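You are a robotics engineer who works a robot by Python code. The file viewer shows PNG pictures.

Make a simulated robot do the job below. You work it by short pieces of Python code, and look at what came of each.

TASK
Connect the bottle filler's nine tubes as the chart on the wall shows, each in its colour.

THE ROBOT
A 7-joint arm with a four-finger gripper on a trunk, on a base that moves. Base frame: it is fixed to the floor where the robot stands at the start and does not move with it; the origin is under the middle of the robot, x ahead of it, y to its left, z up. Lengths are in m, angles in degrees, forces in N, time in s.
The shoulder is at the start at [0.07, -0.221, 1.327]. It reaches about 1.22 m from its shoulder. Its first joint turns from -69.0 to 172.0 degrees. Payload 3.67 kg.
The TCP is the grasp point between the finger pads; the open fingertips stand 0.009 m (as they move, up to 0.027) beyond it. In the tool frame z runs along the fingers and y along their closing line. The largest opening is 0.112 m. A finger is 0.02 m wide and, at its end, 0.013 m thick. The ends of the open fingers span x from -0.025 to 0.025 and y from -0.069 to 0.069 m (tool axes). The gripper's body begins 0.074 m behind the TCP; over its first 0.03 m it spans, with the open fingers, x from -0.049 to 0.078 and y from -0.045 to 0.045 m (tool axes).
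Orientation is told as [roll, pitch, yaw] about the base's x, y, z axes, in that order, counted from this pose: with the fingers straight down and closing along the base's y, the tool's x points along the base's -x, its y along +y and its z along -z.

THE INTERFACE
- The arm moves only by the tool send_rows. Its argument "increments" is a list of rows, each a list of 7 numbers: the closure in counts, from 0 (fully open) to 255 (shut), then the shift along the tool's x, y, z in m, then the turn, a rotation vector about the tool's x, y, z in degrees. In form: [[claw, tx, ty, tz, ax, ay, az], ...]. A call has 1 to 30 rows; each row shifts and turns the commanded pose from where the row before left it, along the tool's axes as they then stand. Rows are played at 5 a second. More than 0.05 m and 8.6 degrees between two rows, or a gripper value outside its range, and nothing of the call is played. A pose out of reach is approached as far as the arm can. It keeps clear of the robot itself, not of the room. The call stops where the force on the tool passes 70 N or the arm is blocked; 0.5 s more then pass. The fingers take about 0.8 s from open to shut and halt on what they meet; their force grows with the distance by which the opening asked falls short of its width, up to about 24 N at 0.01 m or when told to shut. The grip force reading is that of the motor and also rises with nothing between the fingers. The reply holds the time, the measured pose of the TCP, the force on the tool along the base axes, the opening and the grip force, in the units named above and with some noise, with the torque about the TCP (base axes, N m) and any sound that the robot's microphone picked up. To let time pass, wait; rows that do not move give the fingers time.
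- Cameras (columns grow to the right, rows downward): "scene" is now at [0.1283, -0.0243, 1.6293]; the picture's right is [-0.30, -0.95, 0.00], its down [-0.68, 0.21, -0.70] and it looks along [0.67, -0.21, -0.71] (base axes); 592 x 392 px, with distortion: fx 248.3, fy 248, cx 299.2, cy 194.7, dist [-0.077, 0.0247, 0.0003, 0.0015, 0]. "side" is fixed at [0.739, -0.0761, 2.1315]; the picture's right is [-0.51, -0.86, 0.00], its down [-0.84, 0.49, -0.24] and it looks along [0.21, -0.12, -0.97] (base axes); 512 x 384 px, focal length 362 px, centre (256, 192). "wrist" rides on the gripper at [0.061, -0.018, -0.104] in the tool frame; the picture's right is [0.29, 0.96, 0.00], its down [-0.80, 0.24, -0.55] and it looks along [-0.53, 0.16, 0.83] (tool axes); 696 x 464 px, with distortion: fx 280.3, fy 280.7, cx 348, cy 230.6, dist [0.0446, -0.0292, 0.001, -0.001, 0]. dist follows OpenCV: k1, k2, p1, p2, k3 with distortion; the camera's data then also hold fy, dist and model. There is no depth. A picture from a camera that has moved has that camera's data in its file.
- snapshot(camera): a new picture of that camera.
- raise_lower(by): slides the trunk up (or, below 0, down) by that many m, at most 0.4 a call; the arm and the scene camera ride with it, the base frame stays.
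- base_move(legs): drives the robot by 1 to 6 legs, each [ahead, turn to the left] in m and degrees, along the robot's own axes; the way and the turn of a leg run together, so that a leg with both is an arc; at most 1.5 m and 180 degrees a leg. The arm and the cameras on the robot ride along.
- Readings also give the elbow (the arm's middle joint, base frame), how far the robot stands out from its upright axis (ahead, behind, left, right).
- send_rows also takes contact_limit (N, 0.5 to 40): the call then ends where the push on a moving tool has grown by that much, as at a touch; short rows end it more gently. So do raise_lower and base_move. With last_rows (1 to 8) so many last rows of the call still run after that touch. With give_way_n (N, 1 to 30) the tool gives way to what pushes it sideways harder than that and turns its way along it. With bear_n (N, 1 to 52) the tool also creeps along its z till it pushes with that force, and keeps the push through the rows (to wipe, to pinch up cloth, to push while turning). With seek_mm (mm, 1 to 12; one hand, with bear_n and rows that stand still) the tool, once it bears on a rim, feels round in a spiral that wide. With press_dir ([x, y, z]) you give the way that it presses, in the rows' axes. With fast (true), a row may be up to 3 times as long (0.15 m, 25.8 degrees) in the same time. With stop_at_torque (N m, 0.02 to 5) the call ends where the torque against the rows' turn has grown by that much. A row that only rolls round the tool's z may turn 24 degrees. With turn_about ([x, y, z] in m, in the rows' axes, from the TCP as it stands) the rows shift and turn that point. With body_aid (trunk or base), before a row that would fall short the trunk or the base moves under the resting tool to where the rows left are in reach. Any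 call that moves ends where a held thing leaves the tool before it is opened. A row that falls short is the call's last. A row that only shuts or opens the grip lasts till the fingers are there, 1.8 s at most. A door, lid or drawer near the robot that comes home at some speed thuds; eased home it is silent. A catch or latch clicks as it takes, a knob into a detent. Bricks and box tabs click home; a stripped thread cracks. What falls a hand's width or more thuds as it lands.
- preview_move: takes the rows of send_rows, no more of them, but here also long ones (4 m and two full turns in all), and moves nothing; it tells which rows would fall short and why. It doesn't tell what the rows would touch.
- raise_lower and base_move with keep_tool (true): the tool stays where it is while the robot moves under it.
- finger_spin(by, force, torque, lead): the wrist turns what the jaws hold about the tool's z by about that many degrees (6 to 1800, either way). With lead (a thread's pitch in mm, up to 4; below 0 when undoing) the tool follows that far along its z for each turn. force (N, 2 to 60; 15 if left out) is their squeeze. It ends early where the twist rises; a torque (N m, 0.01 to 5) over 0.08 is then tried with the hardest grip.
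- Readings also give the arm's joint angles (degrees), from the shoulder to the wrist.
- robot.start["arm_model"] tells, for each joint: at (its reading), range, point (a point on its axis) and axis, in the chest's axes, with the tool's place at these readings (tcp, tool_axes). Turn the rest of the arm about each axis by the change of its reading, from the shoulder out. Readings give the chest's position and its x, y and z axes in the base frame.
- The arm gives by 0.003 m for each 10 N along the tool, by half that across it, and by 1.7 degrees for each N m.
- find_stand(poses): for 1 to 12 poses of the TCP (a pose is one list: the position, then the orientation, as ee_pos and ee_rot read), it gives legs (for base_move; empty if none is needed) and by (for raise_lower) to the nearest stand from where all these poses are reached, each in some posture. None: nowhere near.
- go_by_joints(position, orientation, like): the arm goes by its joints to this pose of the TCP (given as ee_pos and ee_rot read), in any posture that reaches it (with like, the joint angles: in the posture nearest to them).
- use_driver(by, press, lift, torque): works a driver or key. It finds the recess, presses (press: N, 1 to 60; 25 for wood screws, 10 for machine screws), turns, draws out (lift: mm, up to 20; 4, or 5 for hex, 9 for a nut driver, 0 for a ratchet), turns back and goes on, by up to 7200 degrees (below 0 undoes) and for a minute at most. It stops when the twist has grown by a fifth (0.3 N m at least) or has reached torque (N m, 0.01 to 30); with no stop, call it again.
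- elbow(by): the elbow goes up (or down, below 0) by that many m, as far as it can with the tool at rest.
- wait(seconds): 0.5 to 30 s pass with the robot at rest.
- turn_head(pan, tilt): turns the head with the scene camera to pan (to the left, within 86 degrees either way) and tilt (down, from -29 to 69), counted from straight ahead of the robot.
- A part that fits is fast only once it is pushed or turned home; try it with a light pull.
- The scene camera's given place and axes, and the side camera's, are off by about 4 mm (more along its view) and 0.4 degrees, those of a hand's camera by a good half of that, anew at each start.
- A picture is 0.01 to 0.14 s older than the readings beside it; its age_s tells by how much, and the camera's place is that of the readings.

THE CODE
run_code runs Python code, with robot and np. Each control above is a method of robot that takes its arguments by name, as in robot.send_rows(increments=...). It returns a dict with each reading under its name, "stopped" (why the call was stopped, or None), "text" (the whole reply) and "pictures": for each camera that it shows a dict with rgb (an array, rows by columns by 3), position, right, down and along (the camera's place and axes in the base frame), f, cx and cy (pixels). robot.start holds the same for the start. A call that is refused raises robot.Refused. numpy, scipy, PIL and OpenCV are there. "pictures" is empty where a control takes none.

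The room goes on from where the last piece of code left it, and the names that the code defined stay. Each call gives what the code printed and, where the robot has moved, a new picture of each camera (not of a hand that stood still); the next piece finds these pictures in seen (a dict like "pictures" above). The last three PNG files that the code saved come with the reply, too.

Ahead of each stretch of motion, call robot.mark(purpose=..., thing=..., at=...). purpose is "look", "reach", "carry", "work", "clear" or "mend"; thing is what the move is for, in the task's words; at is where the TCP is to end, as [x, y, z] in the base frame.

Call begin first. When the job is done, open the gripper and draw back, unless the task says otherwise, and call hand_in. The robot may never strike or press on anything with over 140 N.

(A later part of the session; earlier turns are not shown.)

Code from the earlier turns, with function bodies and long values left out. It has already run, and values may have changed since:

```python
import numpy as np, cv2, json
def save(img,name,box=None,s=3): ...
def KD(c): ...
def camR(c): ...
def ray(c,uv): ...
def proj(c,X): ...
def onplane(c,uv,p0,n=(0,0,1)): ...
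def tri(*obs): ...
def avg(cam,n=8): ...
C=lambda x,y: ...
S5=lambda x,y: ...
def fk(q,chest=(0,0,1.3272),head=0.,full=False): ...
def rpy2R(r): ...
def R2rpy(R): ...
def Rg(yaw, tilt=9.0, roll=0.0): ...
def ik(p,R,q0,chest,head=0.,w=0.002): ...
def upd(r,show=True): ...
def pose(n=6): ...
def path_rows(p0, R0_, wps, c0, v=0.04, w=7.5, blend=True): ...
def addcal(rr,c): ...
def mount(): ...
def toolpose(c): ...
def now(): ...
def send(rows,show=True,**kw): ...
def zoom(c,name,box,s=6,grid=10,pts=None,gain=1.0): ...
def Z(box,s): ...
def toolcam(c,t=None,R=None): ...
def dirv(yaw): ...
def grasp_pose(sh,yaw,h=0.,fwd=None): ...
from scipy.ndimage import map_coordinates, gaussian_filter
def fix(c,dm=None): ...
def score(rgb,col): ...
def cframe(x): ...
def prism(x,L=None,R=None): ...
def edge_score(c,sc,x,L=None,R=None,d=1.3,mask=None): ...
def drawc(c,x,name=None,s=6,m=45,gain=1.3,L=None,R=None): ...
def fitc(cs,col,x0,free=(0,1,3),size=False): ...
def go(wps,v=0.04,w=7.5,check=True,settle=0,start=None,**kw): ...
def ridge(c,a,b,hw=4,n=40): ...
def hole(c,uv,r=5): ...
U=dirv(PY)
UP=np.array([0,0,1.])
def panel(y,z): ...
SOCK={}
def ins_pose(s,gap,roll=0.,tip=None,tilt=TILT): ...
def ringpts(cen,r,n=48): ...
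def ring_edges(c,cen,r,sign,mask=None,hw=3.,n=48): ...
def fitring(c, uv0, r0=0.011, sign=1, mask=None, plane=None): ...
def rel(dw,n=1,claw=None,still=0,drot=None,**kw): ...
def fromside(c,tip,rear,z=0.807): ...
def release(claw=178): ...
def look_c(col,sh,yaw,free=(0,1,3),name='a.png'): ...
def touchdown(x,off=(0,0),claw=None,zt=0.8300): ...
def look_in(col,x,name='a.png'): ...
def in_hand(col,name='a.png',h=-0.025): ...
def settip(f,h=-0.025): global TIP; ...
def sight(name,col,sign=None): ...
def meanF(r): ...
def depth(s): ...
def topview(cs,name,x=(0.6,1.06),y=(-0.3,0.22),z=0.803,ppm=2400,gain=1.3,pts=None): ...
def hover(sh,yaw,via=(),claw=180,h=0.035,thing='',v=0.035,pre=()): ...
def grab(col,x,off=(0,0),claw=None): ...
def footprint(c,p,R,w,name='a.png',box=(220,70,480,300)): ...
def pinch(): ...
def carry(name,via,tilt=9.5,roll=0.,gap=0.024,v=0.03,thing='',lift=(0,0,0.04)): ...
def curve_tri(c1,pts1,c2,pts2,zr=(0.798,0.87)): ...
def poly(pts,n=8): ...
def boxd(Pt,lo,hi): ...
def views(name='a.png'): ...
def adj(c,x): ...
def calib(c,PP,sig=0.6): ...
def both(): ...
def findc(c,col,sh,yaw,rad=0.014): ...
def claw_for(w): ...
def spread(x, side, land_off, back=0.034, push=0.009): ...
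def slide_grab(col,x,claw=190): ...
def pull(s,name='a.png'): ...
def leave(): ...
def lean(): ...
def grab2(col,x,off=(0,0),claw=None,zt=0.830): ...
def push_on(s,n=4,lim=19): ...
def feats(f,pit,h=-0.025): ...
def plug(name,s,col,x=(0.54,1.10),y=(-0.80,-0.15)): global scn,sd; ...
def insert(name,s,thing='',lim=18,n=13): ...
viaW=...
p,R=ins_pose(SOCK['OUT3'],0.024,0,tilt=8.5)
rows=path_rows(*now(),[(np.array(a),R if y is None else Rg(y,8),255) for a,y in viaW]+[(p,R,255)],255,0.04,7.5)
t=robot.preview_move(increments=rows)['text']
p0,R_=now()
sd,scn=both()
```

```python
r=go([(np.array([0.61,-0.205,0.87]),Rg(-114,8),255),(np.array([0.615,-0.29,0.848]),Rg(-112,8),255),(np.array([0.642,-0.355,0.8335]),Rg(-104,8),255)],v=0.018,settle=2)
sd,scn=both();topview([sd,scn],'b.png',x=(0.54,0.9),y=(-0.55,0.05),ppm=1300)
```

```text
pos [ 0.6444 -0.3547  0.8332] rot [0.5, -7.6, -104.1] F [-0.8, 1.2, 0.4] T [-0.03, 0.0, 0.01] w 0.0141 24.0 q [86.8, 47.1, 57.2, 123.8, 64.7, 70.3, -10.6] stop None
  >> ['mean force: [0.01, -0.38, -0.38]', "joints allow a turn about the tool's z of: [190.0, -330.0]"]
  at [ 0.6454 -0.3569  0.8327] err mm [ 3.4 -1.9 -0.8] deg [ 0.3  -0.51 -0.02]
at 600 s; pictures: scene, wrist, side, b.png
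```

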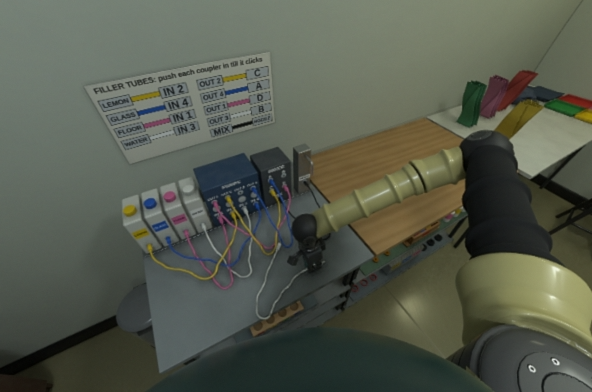

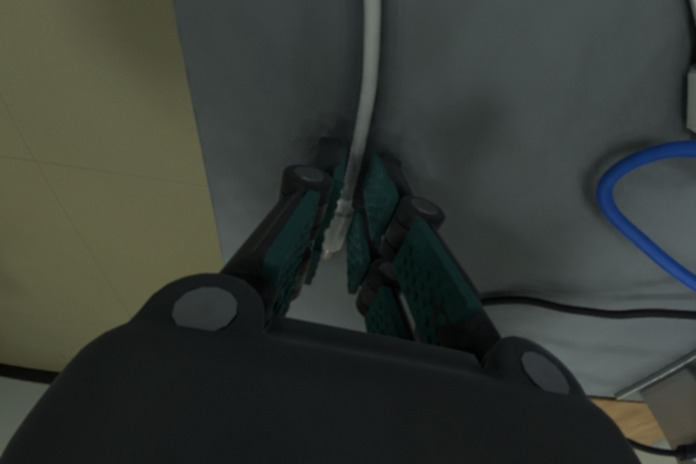

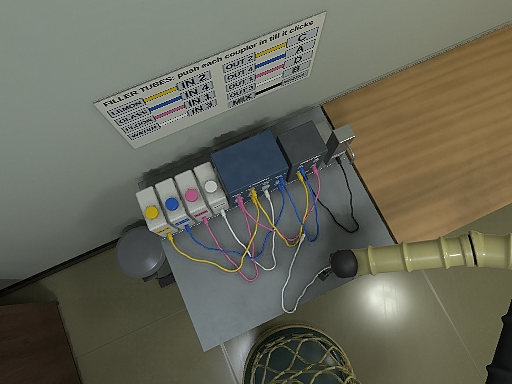

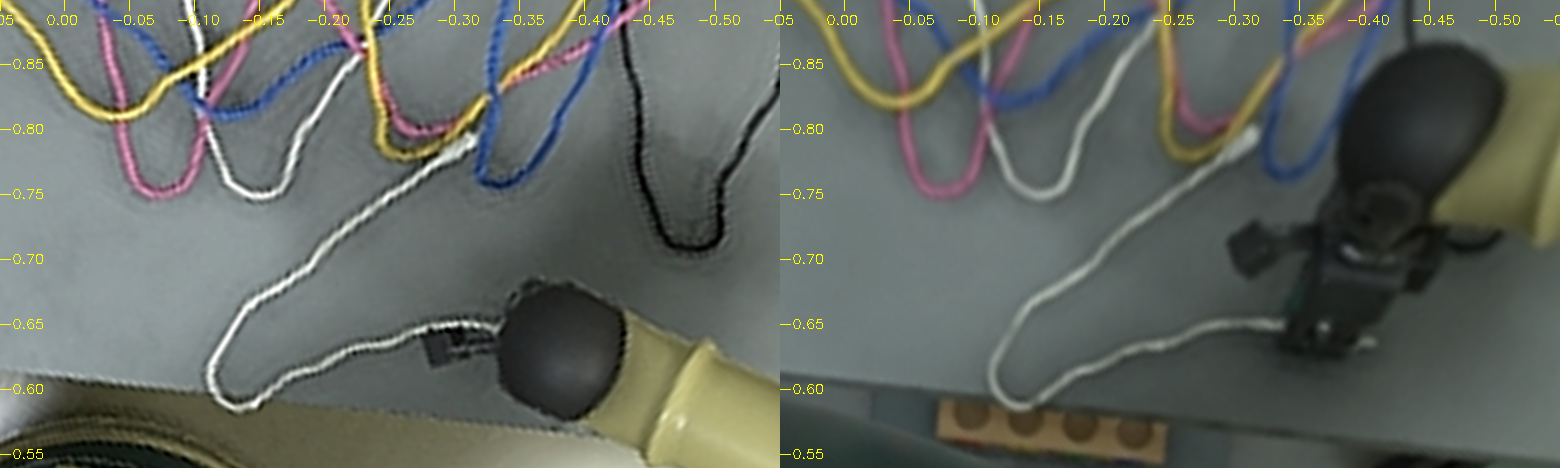

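```python
sc=gaussian_filter(score(sd['rgb'],'white'),0.5)
for y_ in (-0.19,-0.21,-0.23,-0.25,-0.27):
    xs=np.arange(0.67,0.775,0.0005);uv=proj(sd,np.c_[xs,np.full(len(xs),y_),np.full(len(xs),0.805)]);v=map_coordinates(sc,uv.T[::-1],order=1);w_=np.clip(v-(v.max()+np.median(v))/2,0,None);print(y_,(w_@xs/w_.sum()).round(4))
r=send([[180,0,0,0,0,0,0]],show=False);p0,R_=now()
robot.mark(purpose='mend',thing='white tube, free end between the loops',at=[0.724,-0.224,0.829])
Rp=Rg(-52,4)
r=go([(p0+UP*0.03,R_,180),(np.array([0.70,-0.26,0.875]),Rg(-65,5),190),(np.array([0.724,-0.224,0.848]),Rp,192)],v=0.025,settle=2)
c=fix(avg('wrist',3));p0,R_=now()
zoom(c,'a.png',(240,90,460,320),4,pts=proj(c,[np.r_[(p0+R_@np.array([x_,y_,0.027]))[:2],0.803] for x_ in(-.025,0,.025) for y_ in(-.027,-.014,0,.014,.027)]),gain=1.4)
```

```text
-0.19 0.6975
-0.21 0.7195
-0.23 0.7346
-0.25 0.7505
-0.27 0.7632
pos [ 0.7257 -0.2226  0.8475] rot [0.0, -3.8, -52.1] F [1.0, 0.2, 0.6] T [-0.02, 0.01, 0.03] w 0.0279 0.1 q [88.9, 30.6, 58.4, 117.8, 69.2, 64.7, -52.8] stop None
  >> ['mean force: [0.3, -0.12, -0.39]', "joints allow a turn about the tool's z of: [260.0, -130.0]"]
  at [ 0.7238 -0.2234  0.8468] err mm [-0.2  0.6 -1.2] deg [ 0.2   0.06 -0.14]
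at 604 s; pictures: scene, wrist, side, a.png
```

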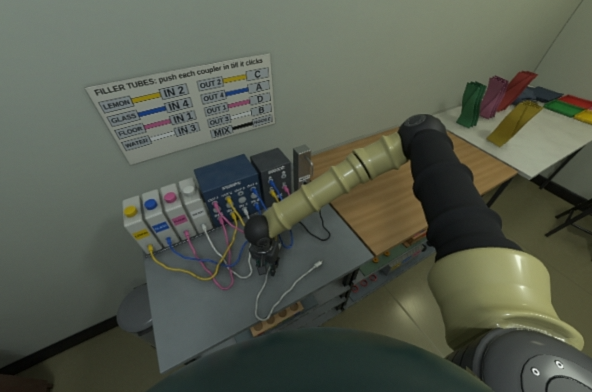

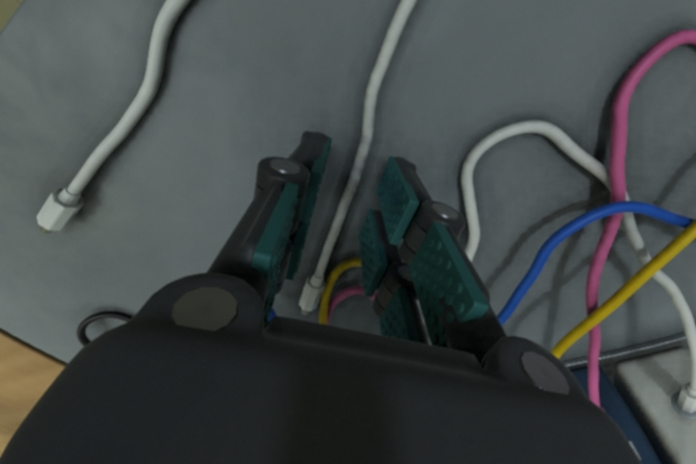

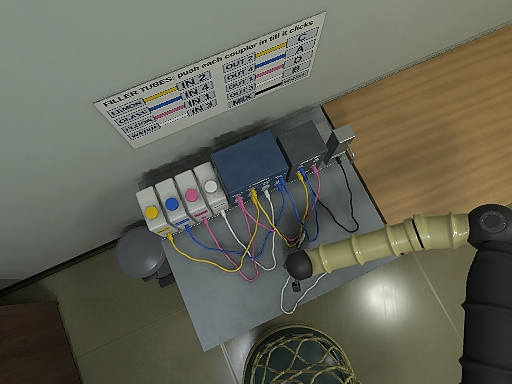

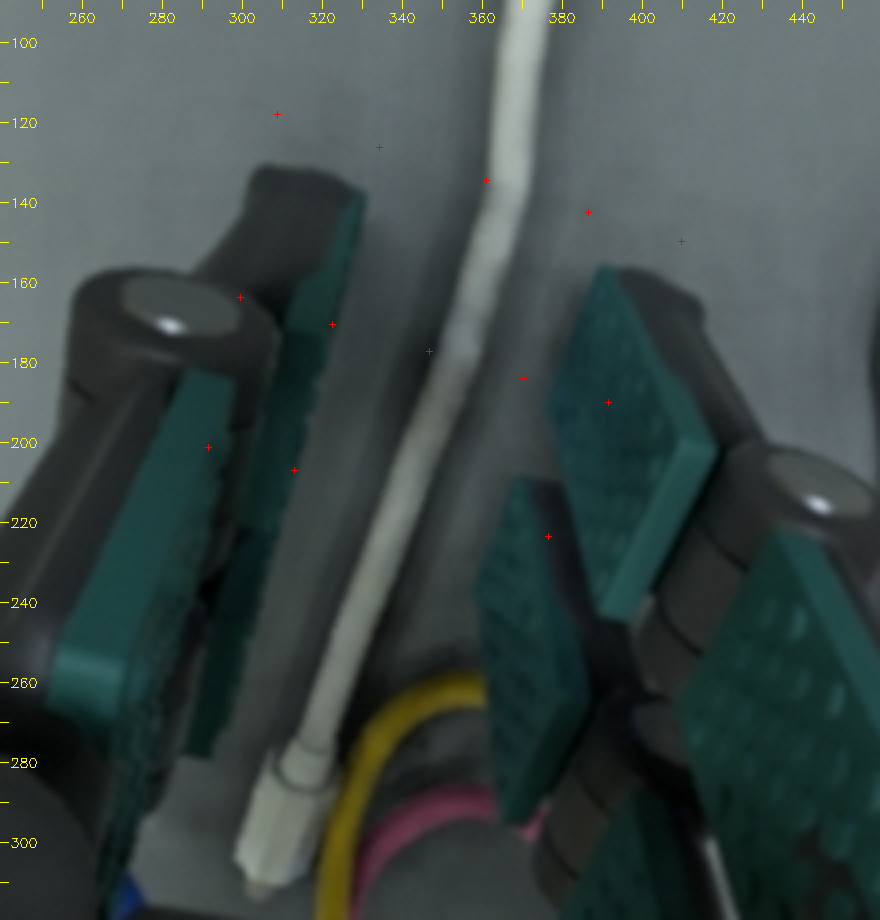

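```python
p0,R_=now();d=dirv(-52);l=np.cross(UP,d)
b=p0+l*0.004;b[2]=0.8255
r=go([(np.r_[b[:2],0.836],R_,192)],v=0.012,show=False)
r=go([(b,R_,192)],v=0.002,contact_limit=5,show=False);assert now()[0][2]<0.8318
r=send([[255,0,0,0,0,0,0]],show=False);print(r['width']);assert r['width']>0.003
p0,R_=now()
r=go([(p0-d*0.035+UP*0.008,Rg(-56,4),255),(np.array([0.695,-0.205,0.838]),Rg(-80,4),255),(np.array([0.70,-0.225,0.8305]),Rg(-88,4),255)],v=0.014,settle=2)
sd,scn=both();topview([sd,scn],'b.png',x=(0.54,0.9),y=(-0.55,0.05),ppm=1300)
```

```text
at [ 0.7269 -0.22    0.8361] err mm [-0.1  1.   0.1] deg [-0.14 -0.03 -0.04]
  at [ 0.7282 -0.2214  0.8285] err mm [ 1.3 -0.4  3. ] deg [-0.09  0.08 -0.06]
0.0052
pos [ 0.6984 -0.2261  0.8301] rot [0.0, -3.7, -87.9] F [-0.9, 0.0, 0.3] T [0.01, -0.02, -0.01] w 0.0052 23.7 q [84.0, 32.8, 61.4, 118.8, 67.4, 68.8, -17.9] stop None
  >> ['mean force: [-0.16, -0.3, -0.47]', "joints allow a turn about the tool's z of: [220.0, -300.0]"]
  at [ 0.6985 -0.2275  0.8293] err mm [-1.5 -2.5 -1.2] deg [ 0.2   0.01 -0.04]
at 610 s; pictures: scene, wrist, side, b.png
```

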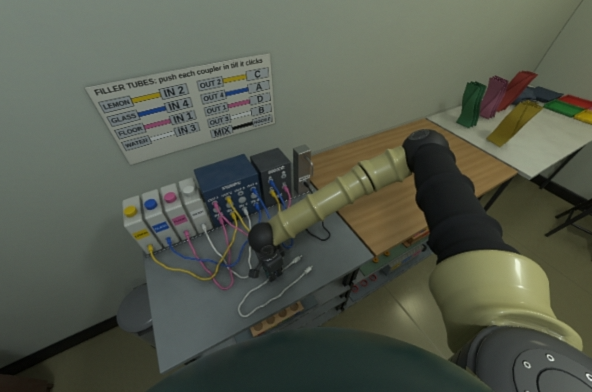

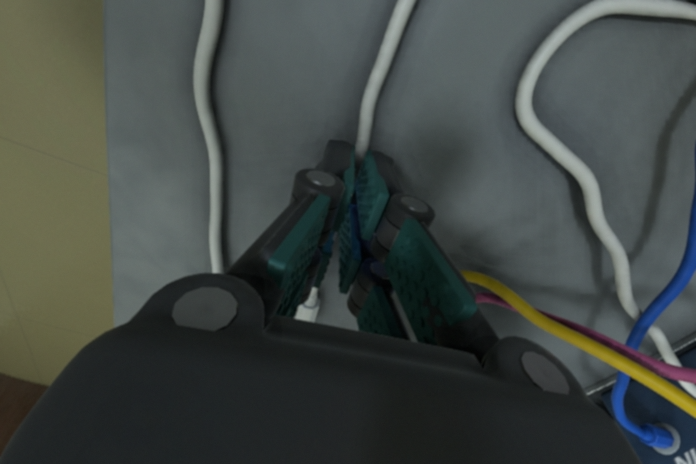

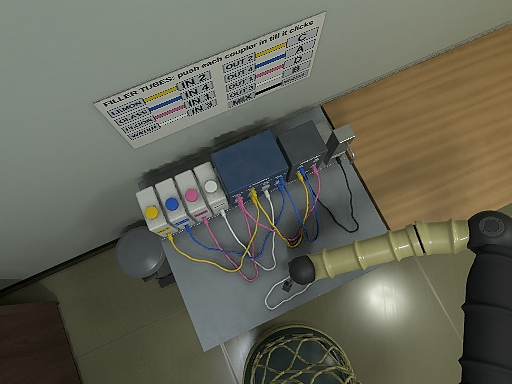

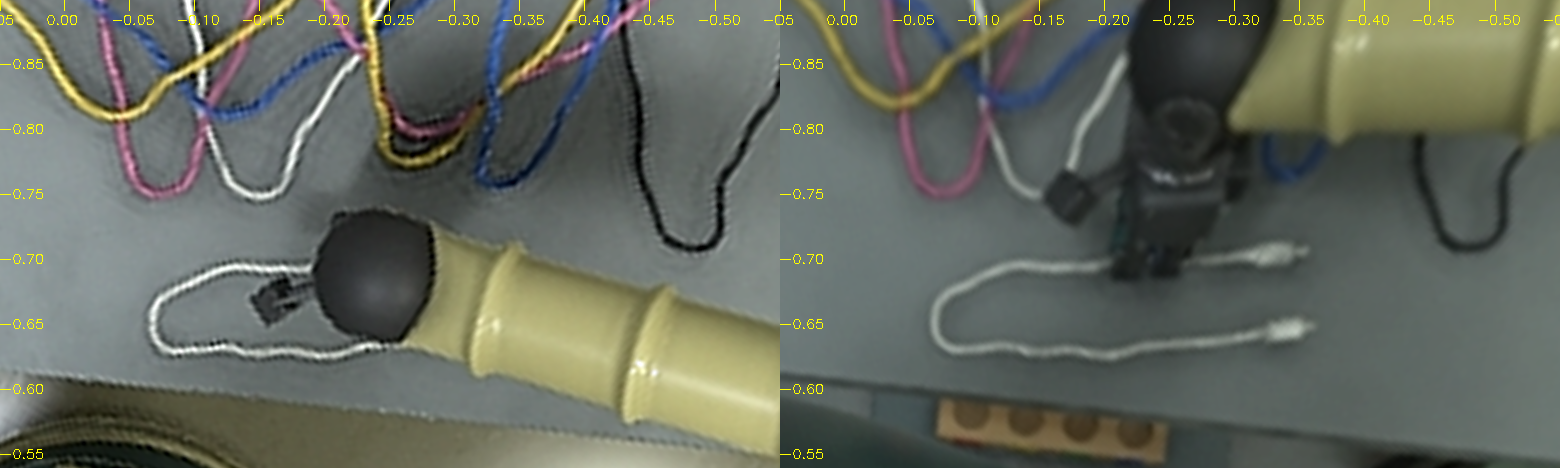

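```python
sh,yaw=np.array([0.703,-0.341,0.809]),-87
r=send([[182,0,0,0,0,0,0]],show=False);p0,R_=now()
r=hover(sh,yaw,pre=[(p0+UP*0.025+dirv(-88)*0.01,R_,182)],claw=182,thing='white',v=0.025)
x,c=look_c('white',sh,yaw)
```

```text
pos [ 0.7038 -0.3003  0.8671] rot [-0.1, -7.9, -86.8] F [0.6, 0.1, -0.4] T [-0.01, -0.03, 0.04] w 0.0322 0.1 q [89.3, 38.8, 59.6, 120.5, 69.2, 71.2, -24.3] stop None
  >> ['mean force: [-0.36, -0.17, 0.01]', "joints allow a turn about the tool's z of: [220.0, -160.0]"]
  at [ 0.7027 -0.3013  0.8664] err mm [1.8 0.8 1.2] deg [ 0.19 -0.01  0.18]
fit [  0.704   -0.3408   0.8062 -86.25     0.       0.    ] 0.29 free [  0.7044  -0.3424   0.8042 -85.9844   0.      -5.1867] 0.289
at 612 s; pictures: scene, wrist, side, a.png
```

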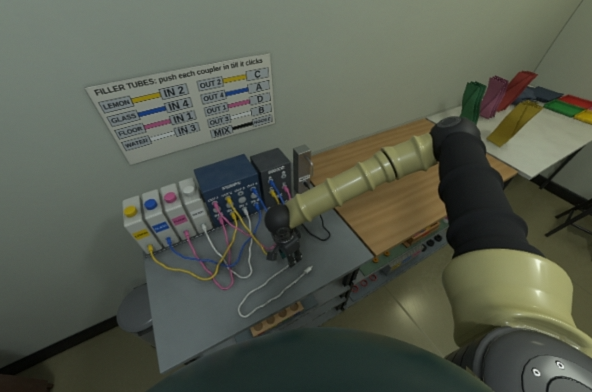

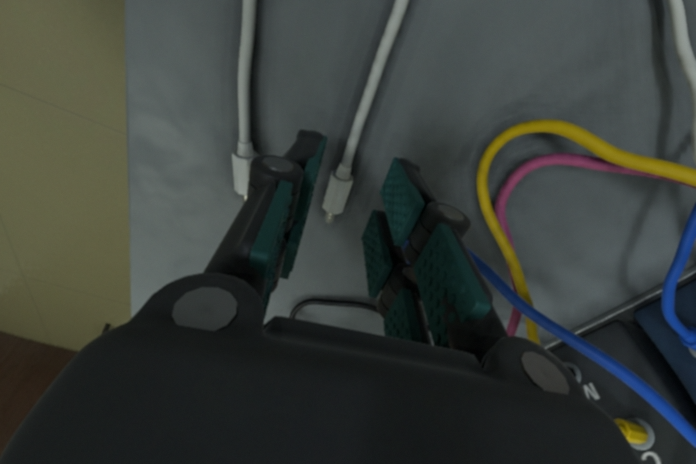

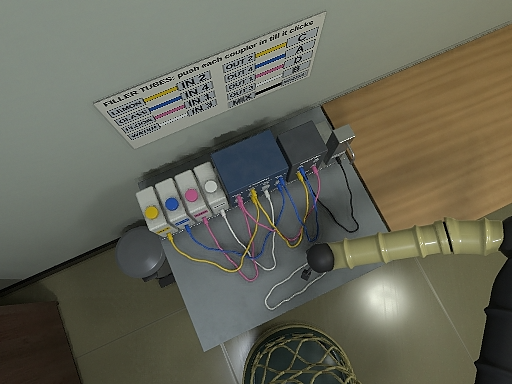

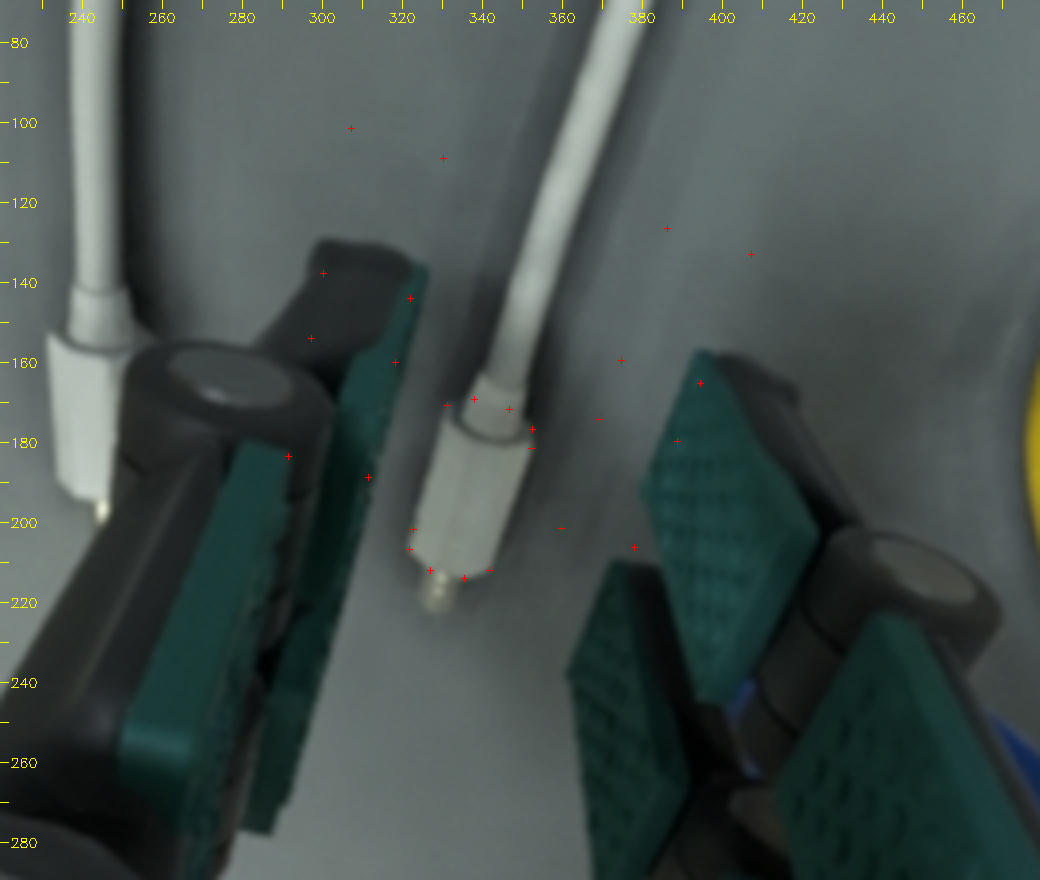

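```python
r=touchdown(x);assert now()[0][2]<0.8328
p0,R_=now();t=R_.T@(UP*0.0003)
r=send([[255]+[float(a) for a in t]+[0,0,0],[255,0,0,0,0,0,0]],show=False);print('width',r['width'])
f,c=in_hand('white','g.png');settip(f);assert 0.0134<r['width']<0.0148
robot.mark(purpose='carry',thing='white tube coupler to OUT3',at=[float(a) for a in ins_pose(SOCK['OUT3'],-0.013,tilt=8.5)[0]])
p0,R_=now()
r=go([(p0+UP*0.05,R_,255),(np.array([0.70,-0.30,1.05]),Rg(-75,8),255),(np.array([0.715,-0.33,1.24]),Rg(-52,8),255),(np.array([0.735,-0.40,1.34]),Rg(-34,8),255),(np.array([0.745,-0.50,1.34]),Rg(-28,8),255)],v=0.028,settle=3)
sd,scn=both();topview([sd,scn],'b.png',x=(0.48,0.96),y=(-0.70,-0.2),ppm=1400)
```

```text
at [ 0.7008 -0.3021  0.8373] err mm [-0.6 -0.3  0.3] deg [ 0.14  0.   -0.03]
pos [ 0.7019 -0.3025  0.8305] rot [0.0, -8.3, -86.3] F [-0.8, -0.7, 0.9] T [0.0, -0.06, 0.0] w 0.0322 0.1 q [86.0, 37.7, 58.5, 118.0, 65.6, 69.7, -24.1] stop stopped in row 8: the force on the tool changed by as much as was asked; the commanded pose now lies on the row's line, as far along as the tool got
  >> ["joints allow a turn about the tool's z of: [210.0, -160.0]", "stopped in row 8: the force on the tool changed by as much as was asked; the commanded pose now lies on the row's line, as far along as the tool got"]
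  at [ 0.7017 -0.3025  0.8306] err mm [ 0.2 -0.7  5.6] deg [-0.32 -0.12 -0.06]
width 0.0138
shoulder fwd mm 38.6
pos [ 0.7462 -0.4986  1.3399] rot [-0.3, -8.1, -27.9] F [-0.3, -0.7, 0.1] T [-0.01, -0.05, -0.01] w 0.0138 23.6 q [120.0, 59.1, 80.1, 111.5, 102.8, 95.7, -118.7] stop None
  >> ['mean force: [0.08, -0.46, -0.62]', "joints allow a turn about the tool's z of: [290.0, -50.0]"]
  at [ 0.747  -0.4991  1.3388] err mm [ 2.   0.9 -1.2] deg [-0.25 -0.06  0.03]
at 622 s; pictures: scene, wrist, side, g.png, b.png
```

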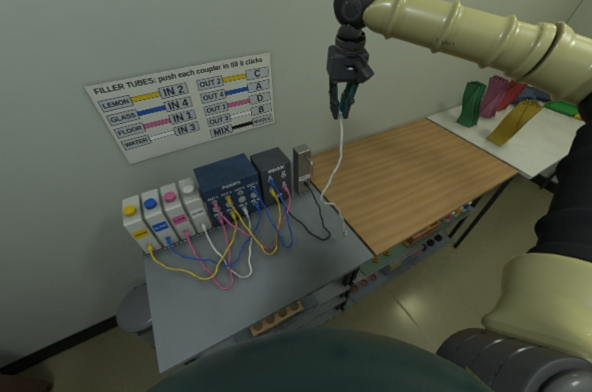

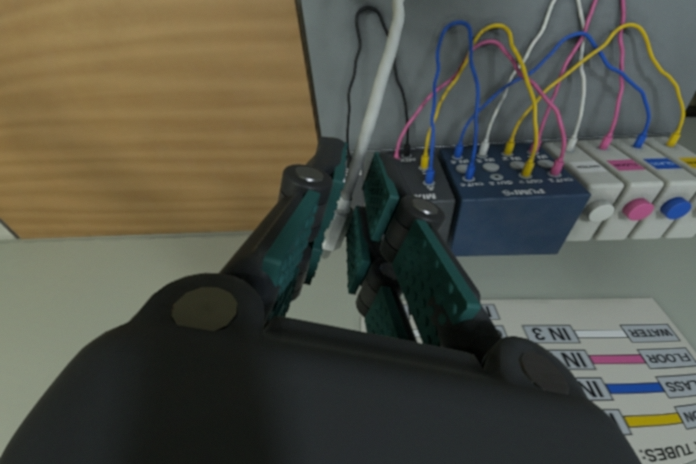

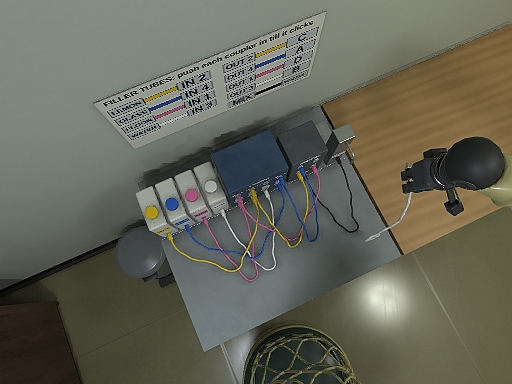

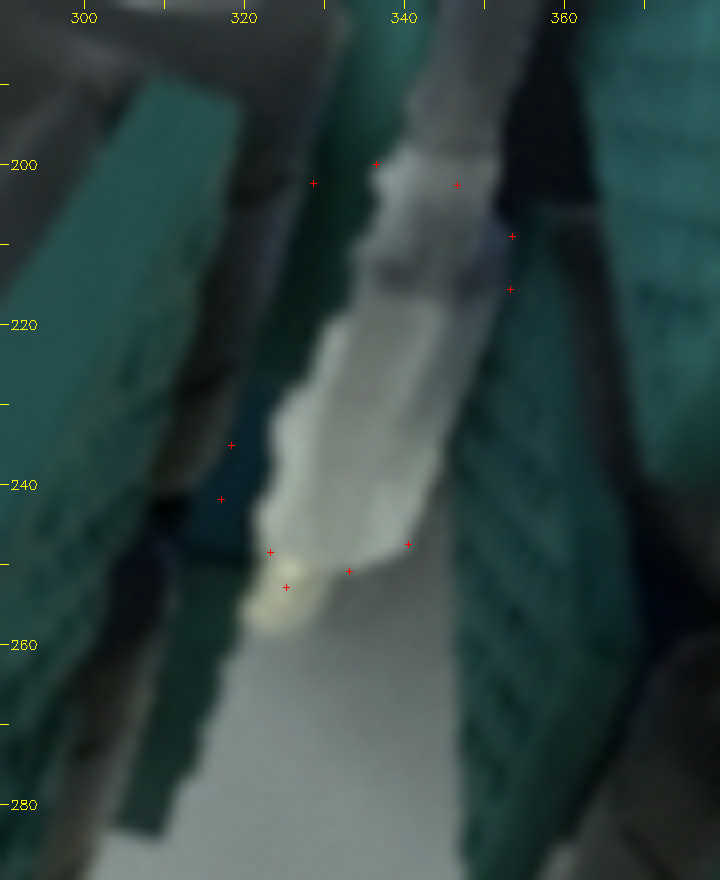

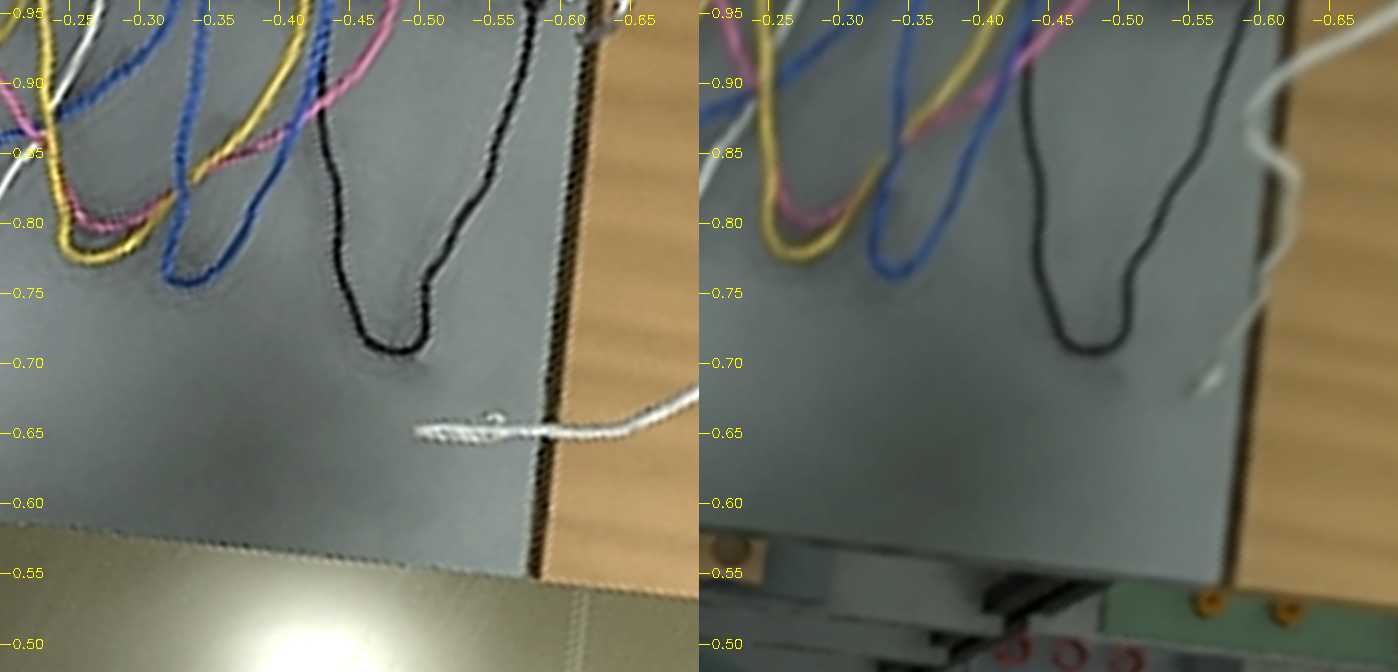

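```python
r=carry('OUT3',via=[([0.724,-0.475,1.30],-25),([0.728,-0.39,1.24],-22),([0.757,-0.265,1.145],-15),([0.86,-0.235,1.04],None)],thing='white',lift=(-0.014,0.012,-0.018),v=0.025,tilt=8.5)
s=sight('OUT3','white')
sd,scn=both();topview([sd,scn],'b.png',x=(0.54,1.06),y=(-0.65,-0.05),ppm=1300)
```

```text
pos [ 0.922  -0.2621  0.9686] rot [0.4, -8.3, -6.5] F [-0.1, -0.1, 1.0] T [0.01, 0.02, -0.04] w 0.0138 23.6 q [92.8, 28.8, 70.4, 98.7, 82.2, 67.0, -119.6] stop None
  >> ['mean force: [0.39, -0.52, -0.2]', "joints allow a turn about the tool's z of: [320.0, -50.0]"]
  at [ 0.9236 -0.2603  0.9685] err mm [-1.6  3.3  0.1] deg [0.47 0.06 0.05]
shoulder fwd mm 47.4
OUT3 seen [ 1.0006 -0.2716  0.9456] r 11.32 26 vs stored [0.9 1.8] tip-socket [-26.    2.4  -1.8]
at 628 s; pictures: scene, wrist, side, a.png, b.png
```

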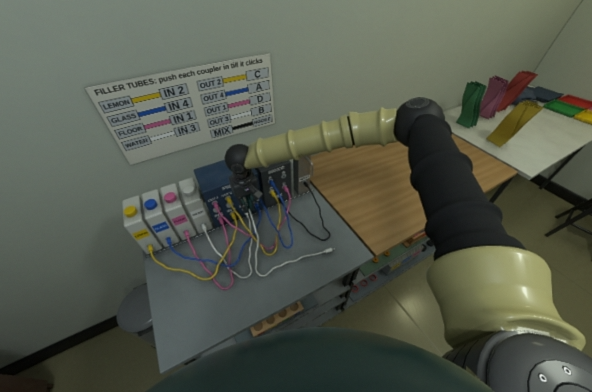

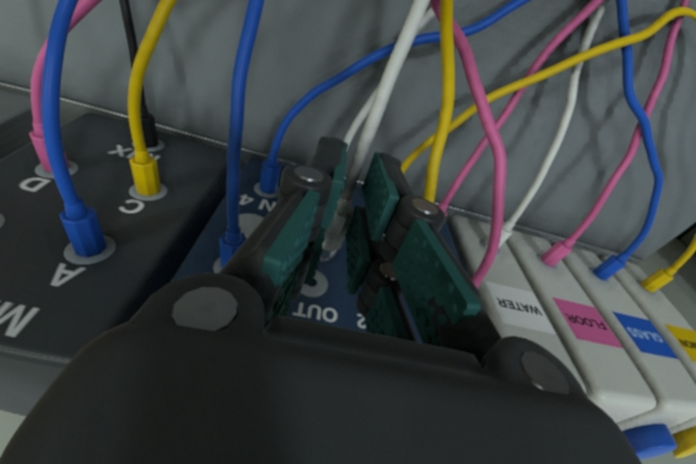

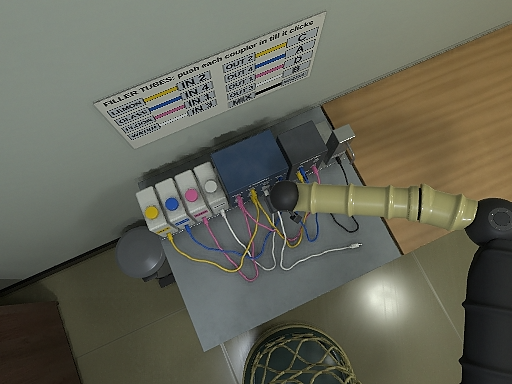

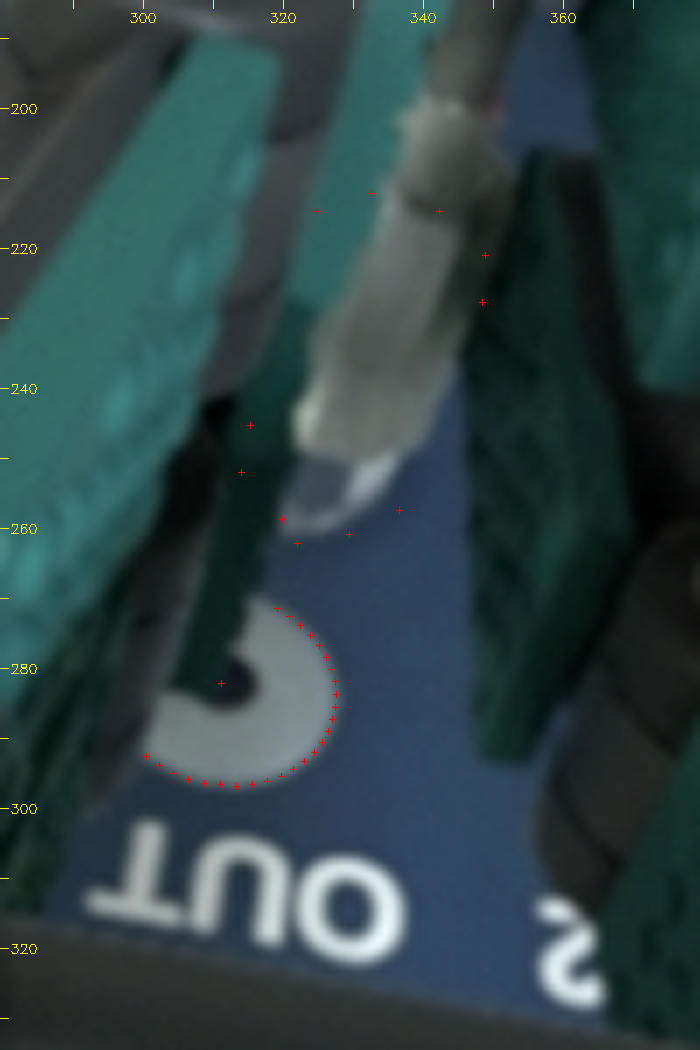

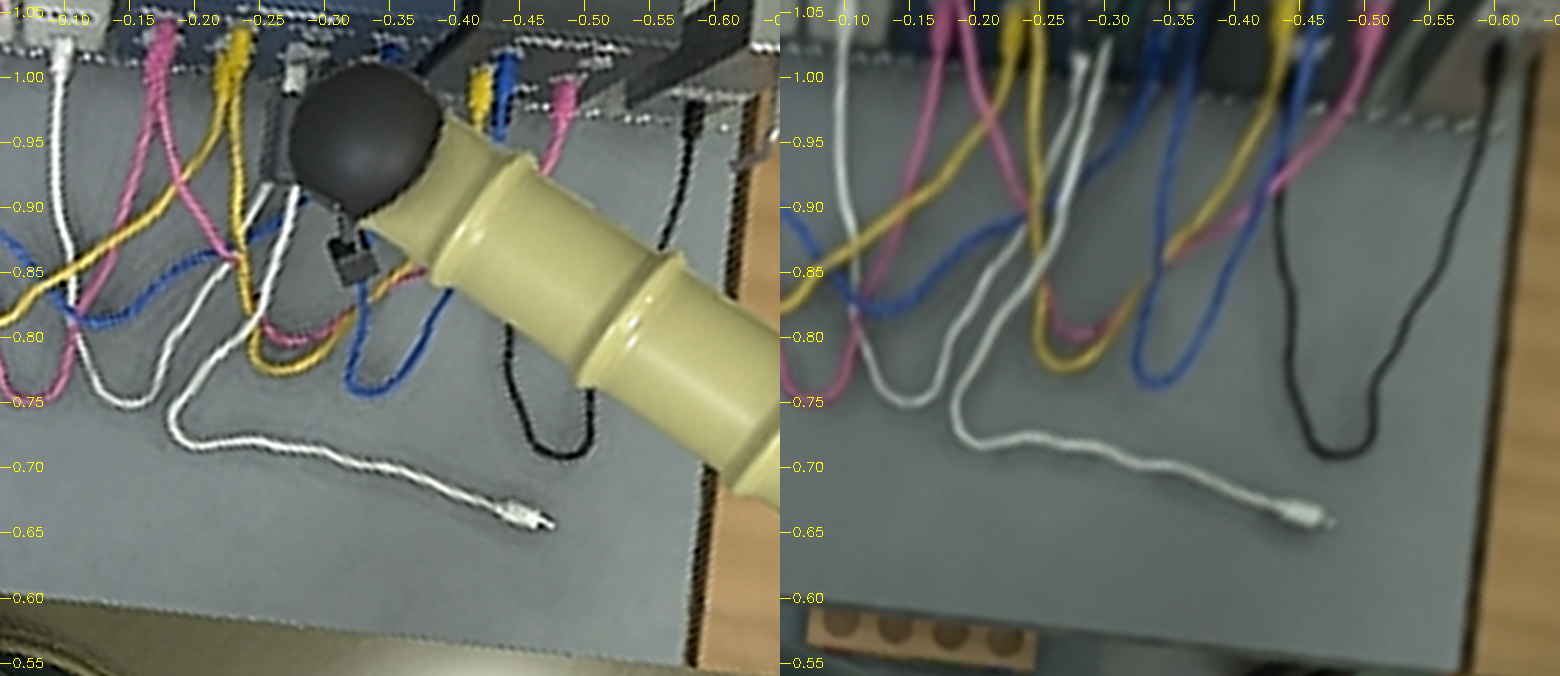

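```python
s=s.copy();s[2]=0.945
ok=plug('OUT3',s,'white',x=(0.54,1.06),y=(-0.65,-0.05));print(ok)
```

```text
pos [ 0.9633 -0.2682  0.9694] rot [0.3, -7.4, -6.2] F [-3.8, 0.8, -1.4] T [-0.01, 0.11, 0.0] w 0.0138 23.8 q [92.4, 26.2, 71.3, 91.5, 85.6, 67.7, -125.2] stop stopped in row 13: the force on the tool changed by as much as was asked; the commanded pose now lies on the row's line, as far along as the tool got
  >> ["joints allow a turn about the tool's z of: [300.0, -40.0]", 'heard: snap', "stopped in row 13: the force on the tool changed by as much as was asked; the commanded pose now lies on the row's line, as far along as the tool got"]
depth [13.7 -0.5 -1.9]
pull [ 7.8306  5.4058 -5.68  ] depth [14.7 -0.5 -1.3] []
True
at 633 s; pictures: scene, wrist, side, a.png, b.png
```

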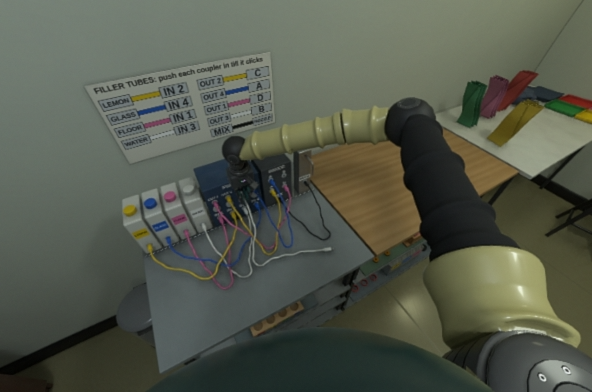

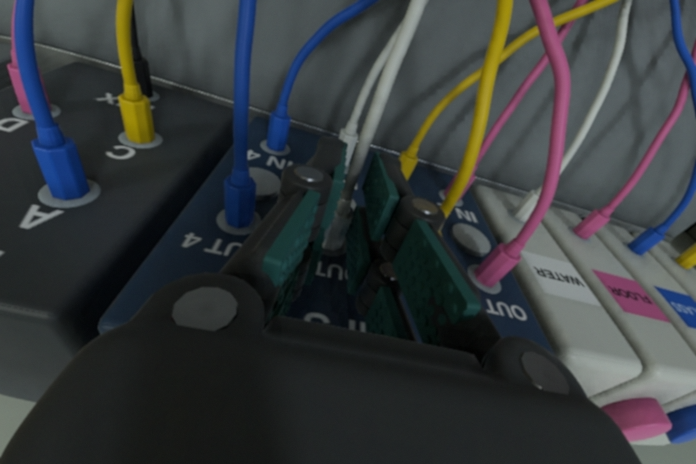

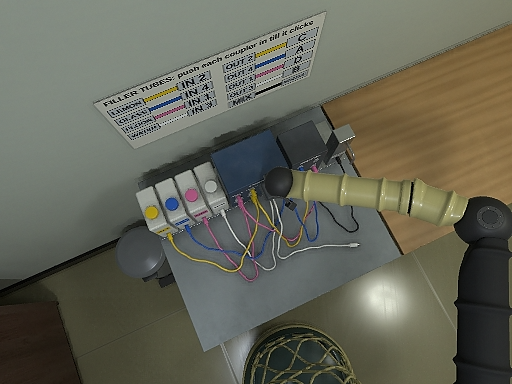

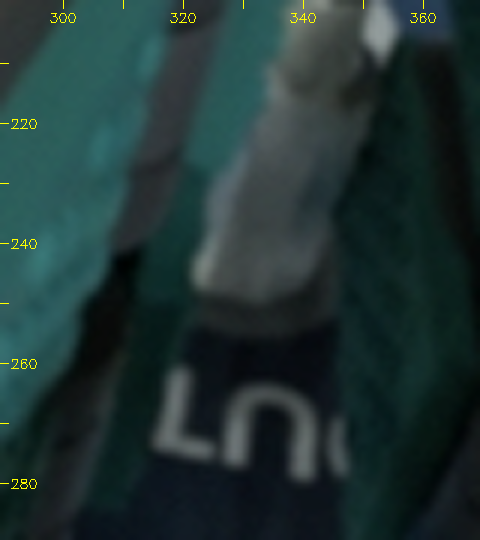

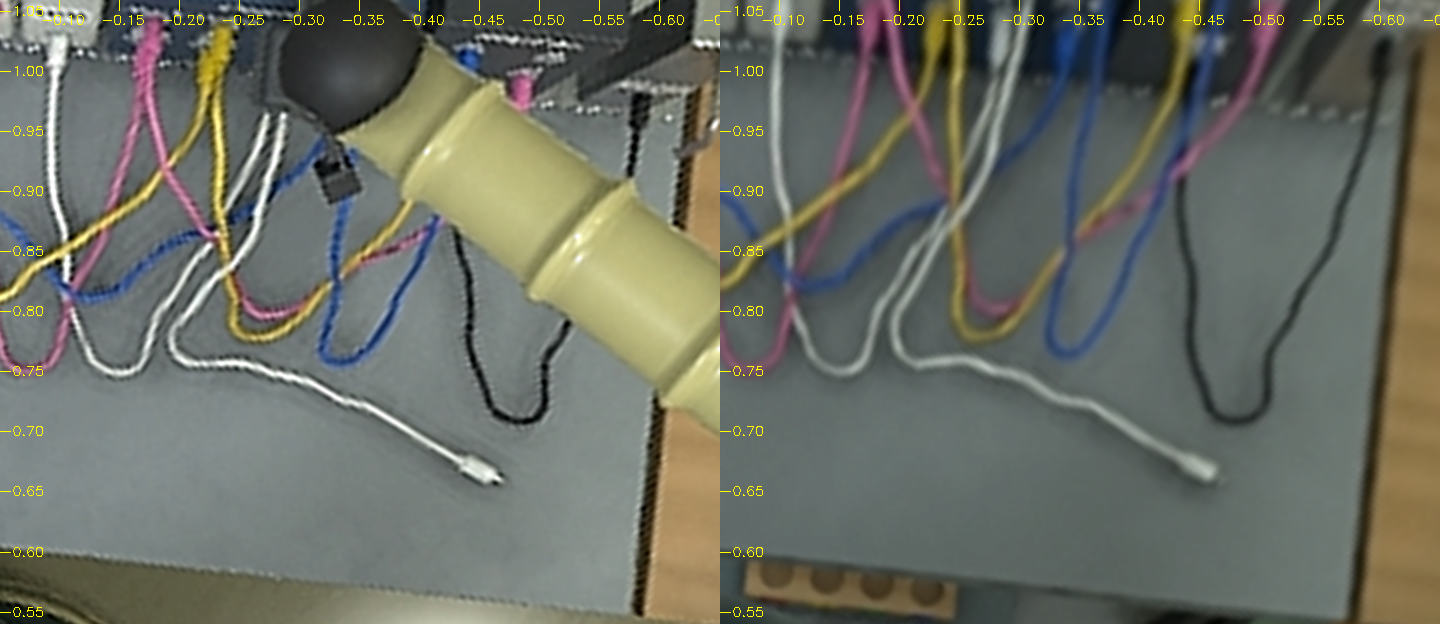

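```python
sh,yaw=findc(sd,'white',(0.662,-0.461),-121,0.006);print(sh,yaw)
r=hover(sh,yaw,pre=leave(),via=[([0.78,-0.345,1.01],-55),([0.695,-0.42,0.91],-110)],claw=184,thing='white')
x,c=look_c('white',sh,yaw)
```

```text
[ 0.66  -0.459  0.809] -121
pos [ 0.6733 -0.4239  0.8725] rot [-0.3, -9.0, -121.6] F [0.0, 0.5, 0.9] T [0.02, 0.03, 0.0] w 0.0315 0.0 q [87.3, 52.9, 63.6, 119.0, 72.9, 75.1, -6.6] stop None
  >> ['mean force: [0.29, 0.25, -0.21]', "joints allow a turn about the tool's z of: [180.0, -170.0]"]
  at [ 0.6724 -0.4245  0.8713] err mm [-7.7  1.1  6.1] deg [-0.79  0.8  -0.39]
fit [   0.6629   -0.4587    0.8062 -116.3788    0.        0.    ] 0.283 free [   0.6609   -0.4648    0.7981 -116.338     0.       31.9958] 0.285
at 639 s; pictures: scene, wrist, side, a.png
```

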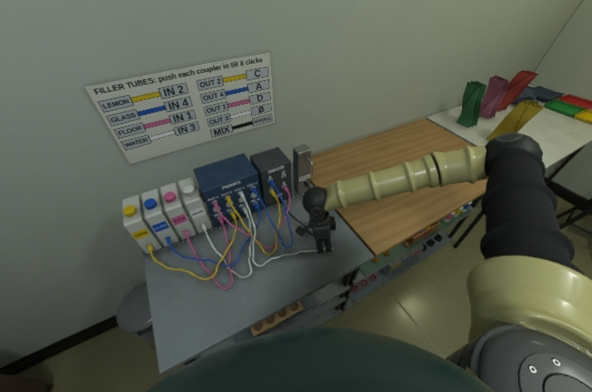

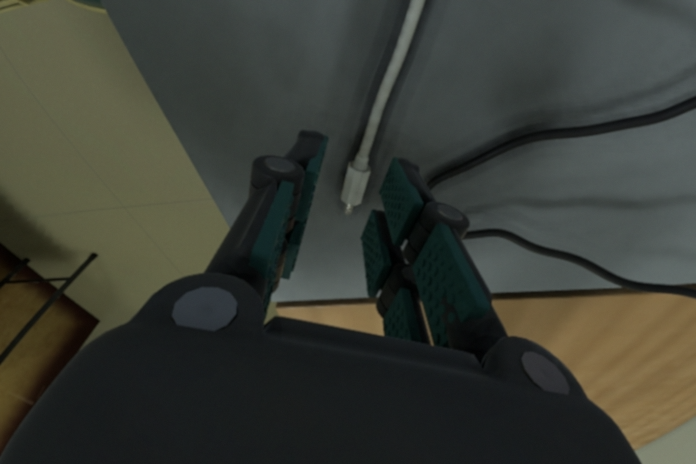

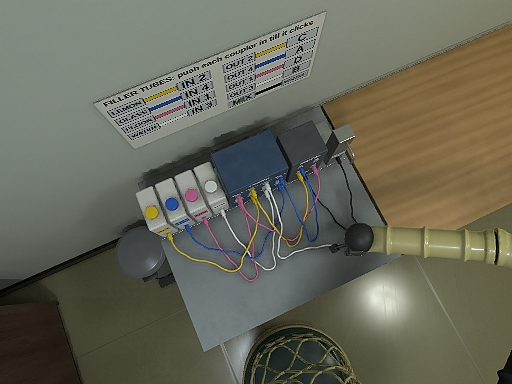

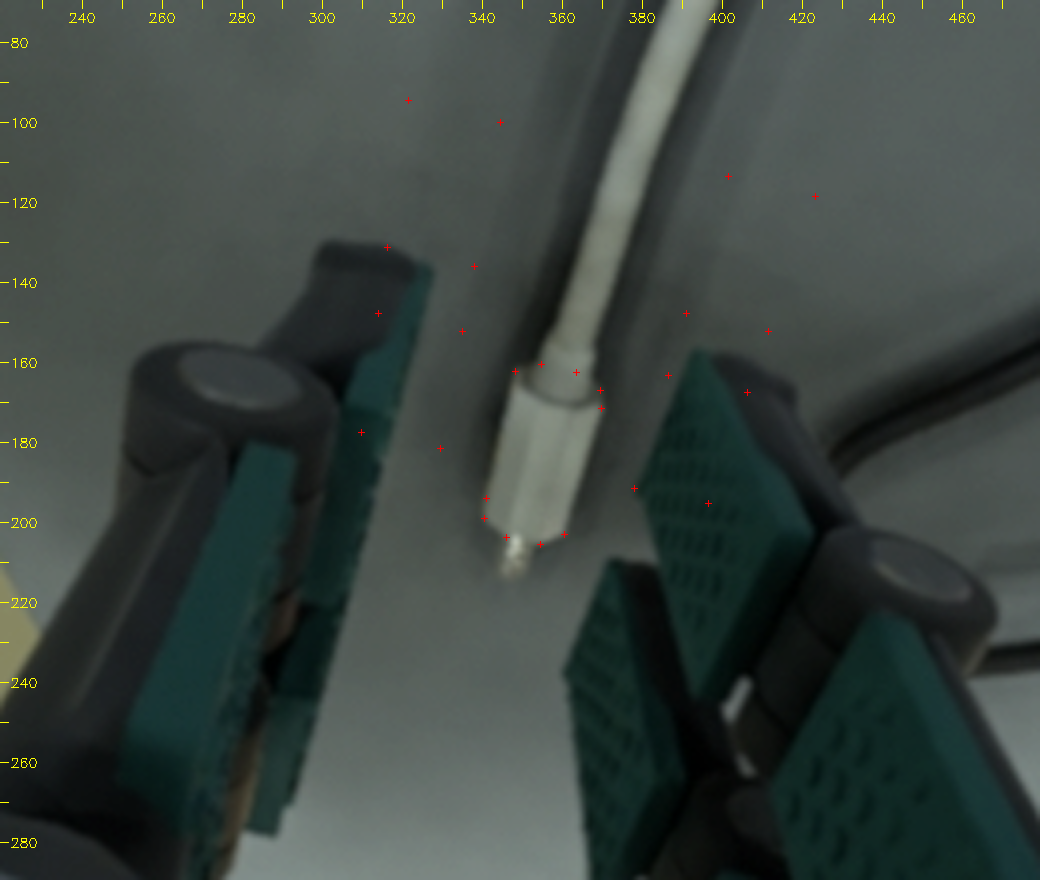

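```python
r=touchdown(x,(0.0005,0));assert now()[0][2]<0.8328
p0,R_=now();t=R_.T@(UP*0.0003)
r=send([[255]+[float(a) for a in t]+[0,0,0],[255,0,0,0,0,0,0]],show=False);print('width',r['width'])
f,c=in_hand('white','g.png');settip(f)
```

```text
at [ 0.6804 -0.4253  0.8404] err mm [ 0.4 -1.1  3.4] deg [ 0.06 -0.39 -0.18]
pos [ 0.6805 -0.4233  0.8306] rot [0.1, -7.7, -116.6] F [0.0, 0.1, 2.2] T [0.09, 0.04, 0.0] w 0.0315 0.1 q [84.8, 51.5, 62.2, 116.4, 69.7, 71.0, -10.9] stop stopped in row 8: the force on the tool changed by as much as was asked; the commanded pose now lies on the row's line, as far along as the tool got
  >> ["joints allow a turn about the tool's z of: [190.0, -170.0]", "stopped in row 8: the force on the tool changed by as much as was asked; the commanded pose now lies on the row's line, as far along as the tool got"]
  at [ 0.6808 -0.4249  0.8292] err mm [ 0.8 -0.7  4.2] deg [ 0.1  -0.35 -0.13]
width 0.0139
shoulder fwd mm 39.8
at 643 s; pictures: scene, wrist, side, g.png
```

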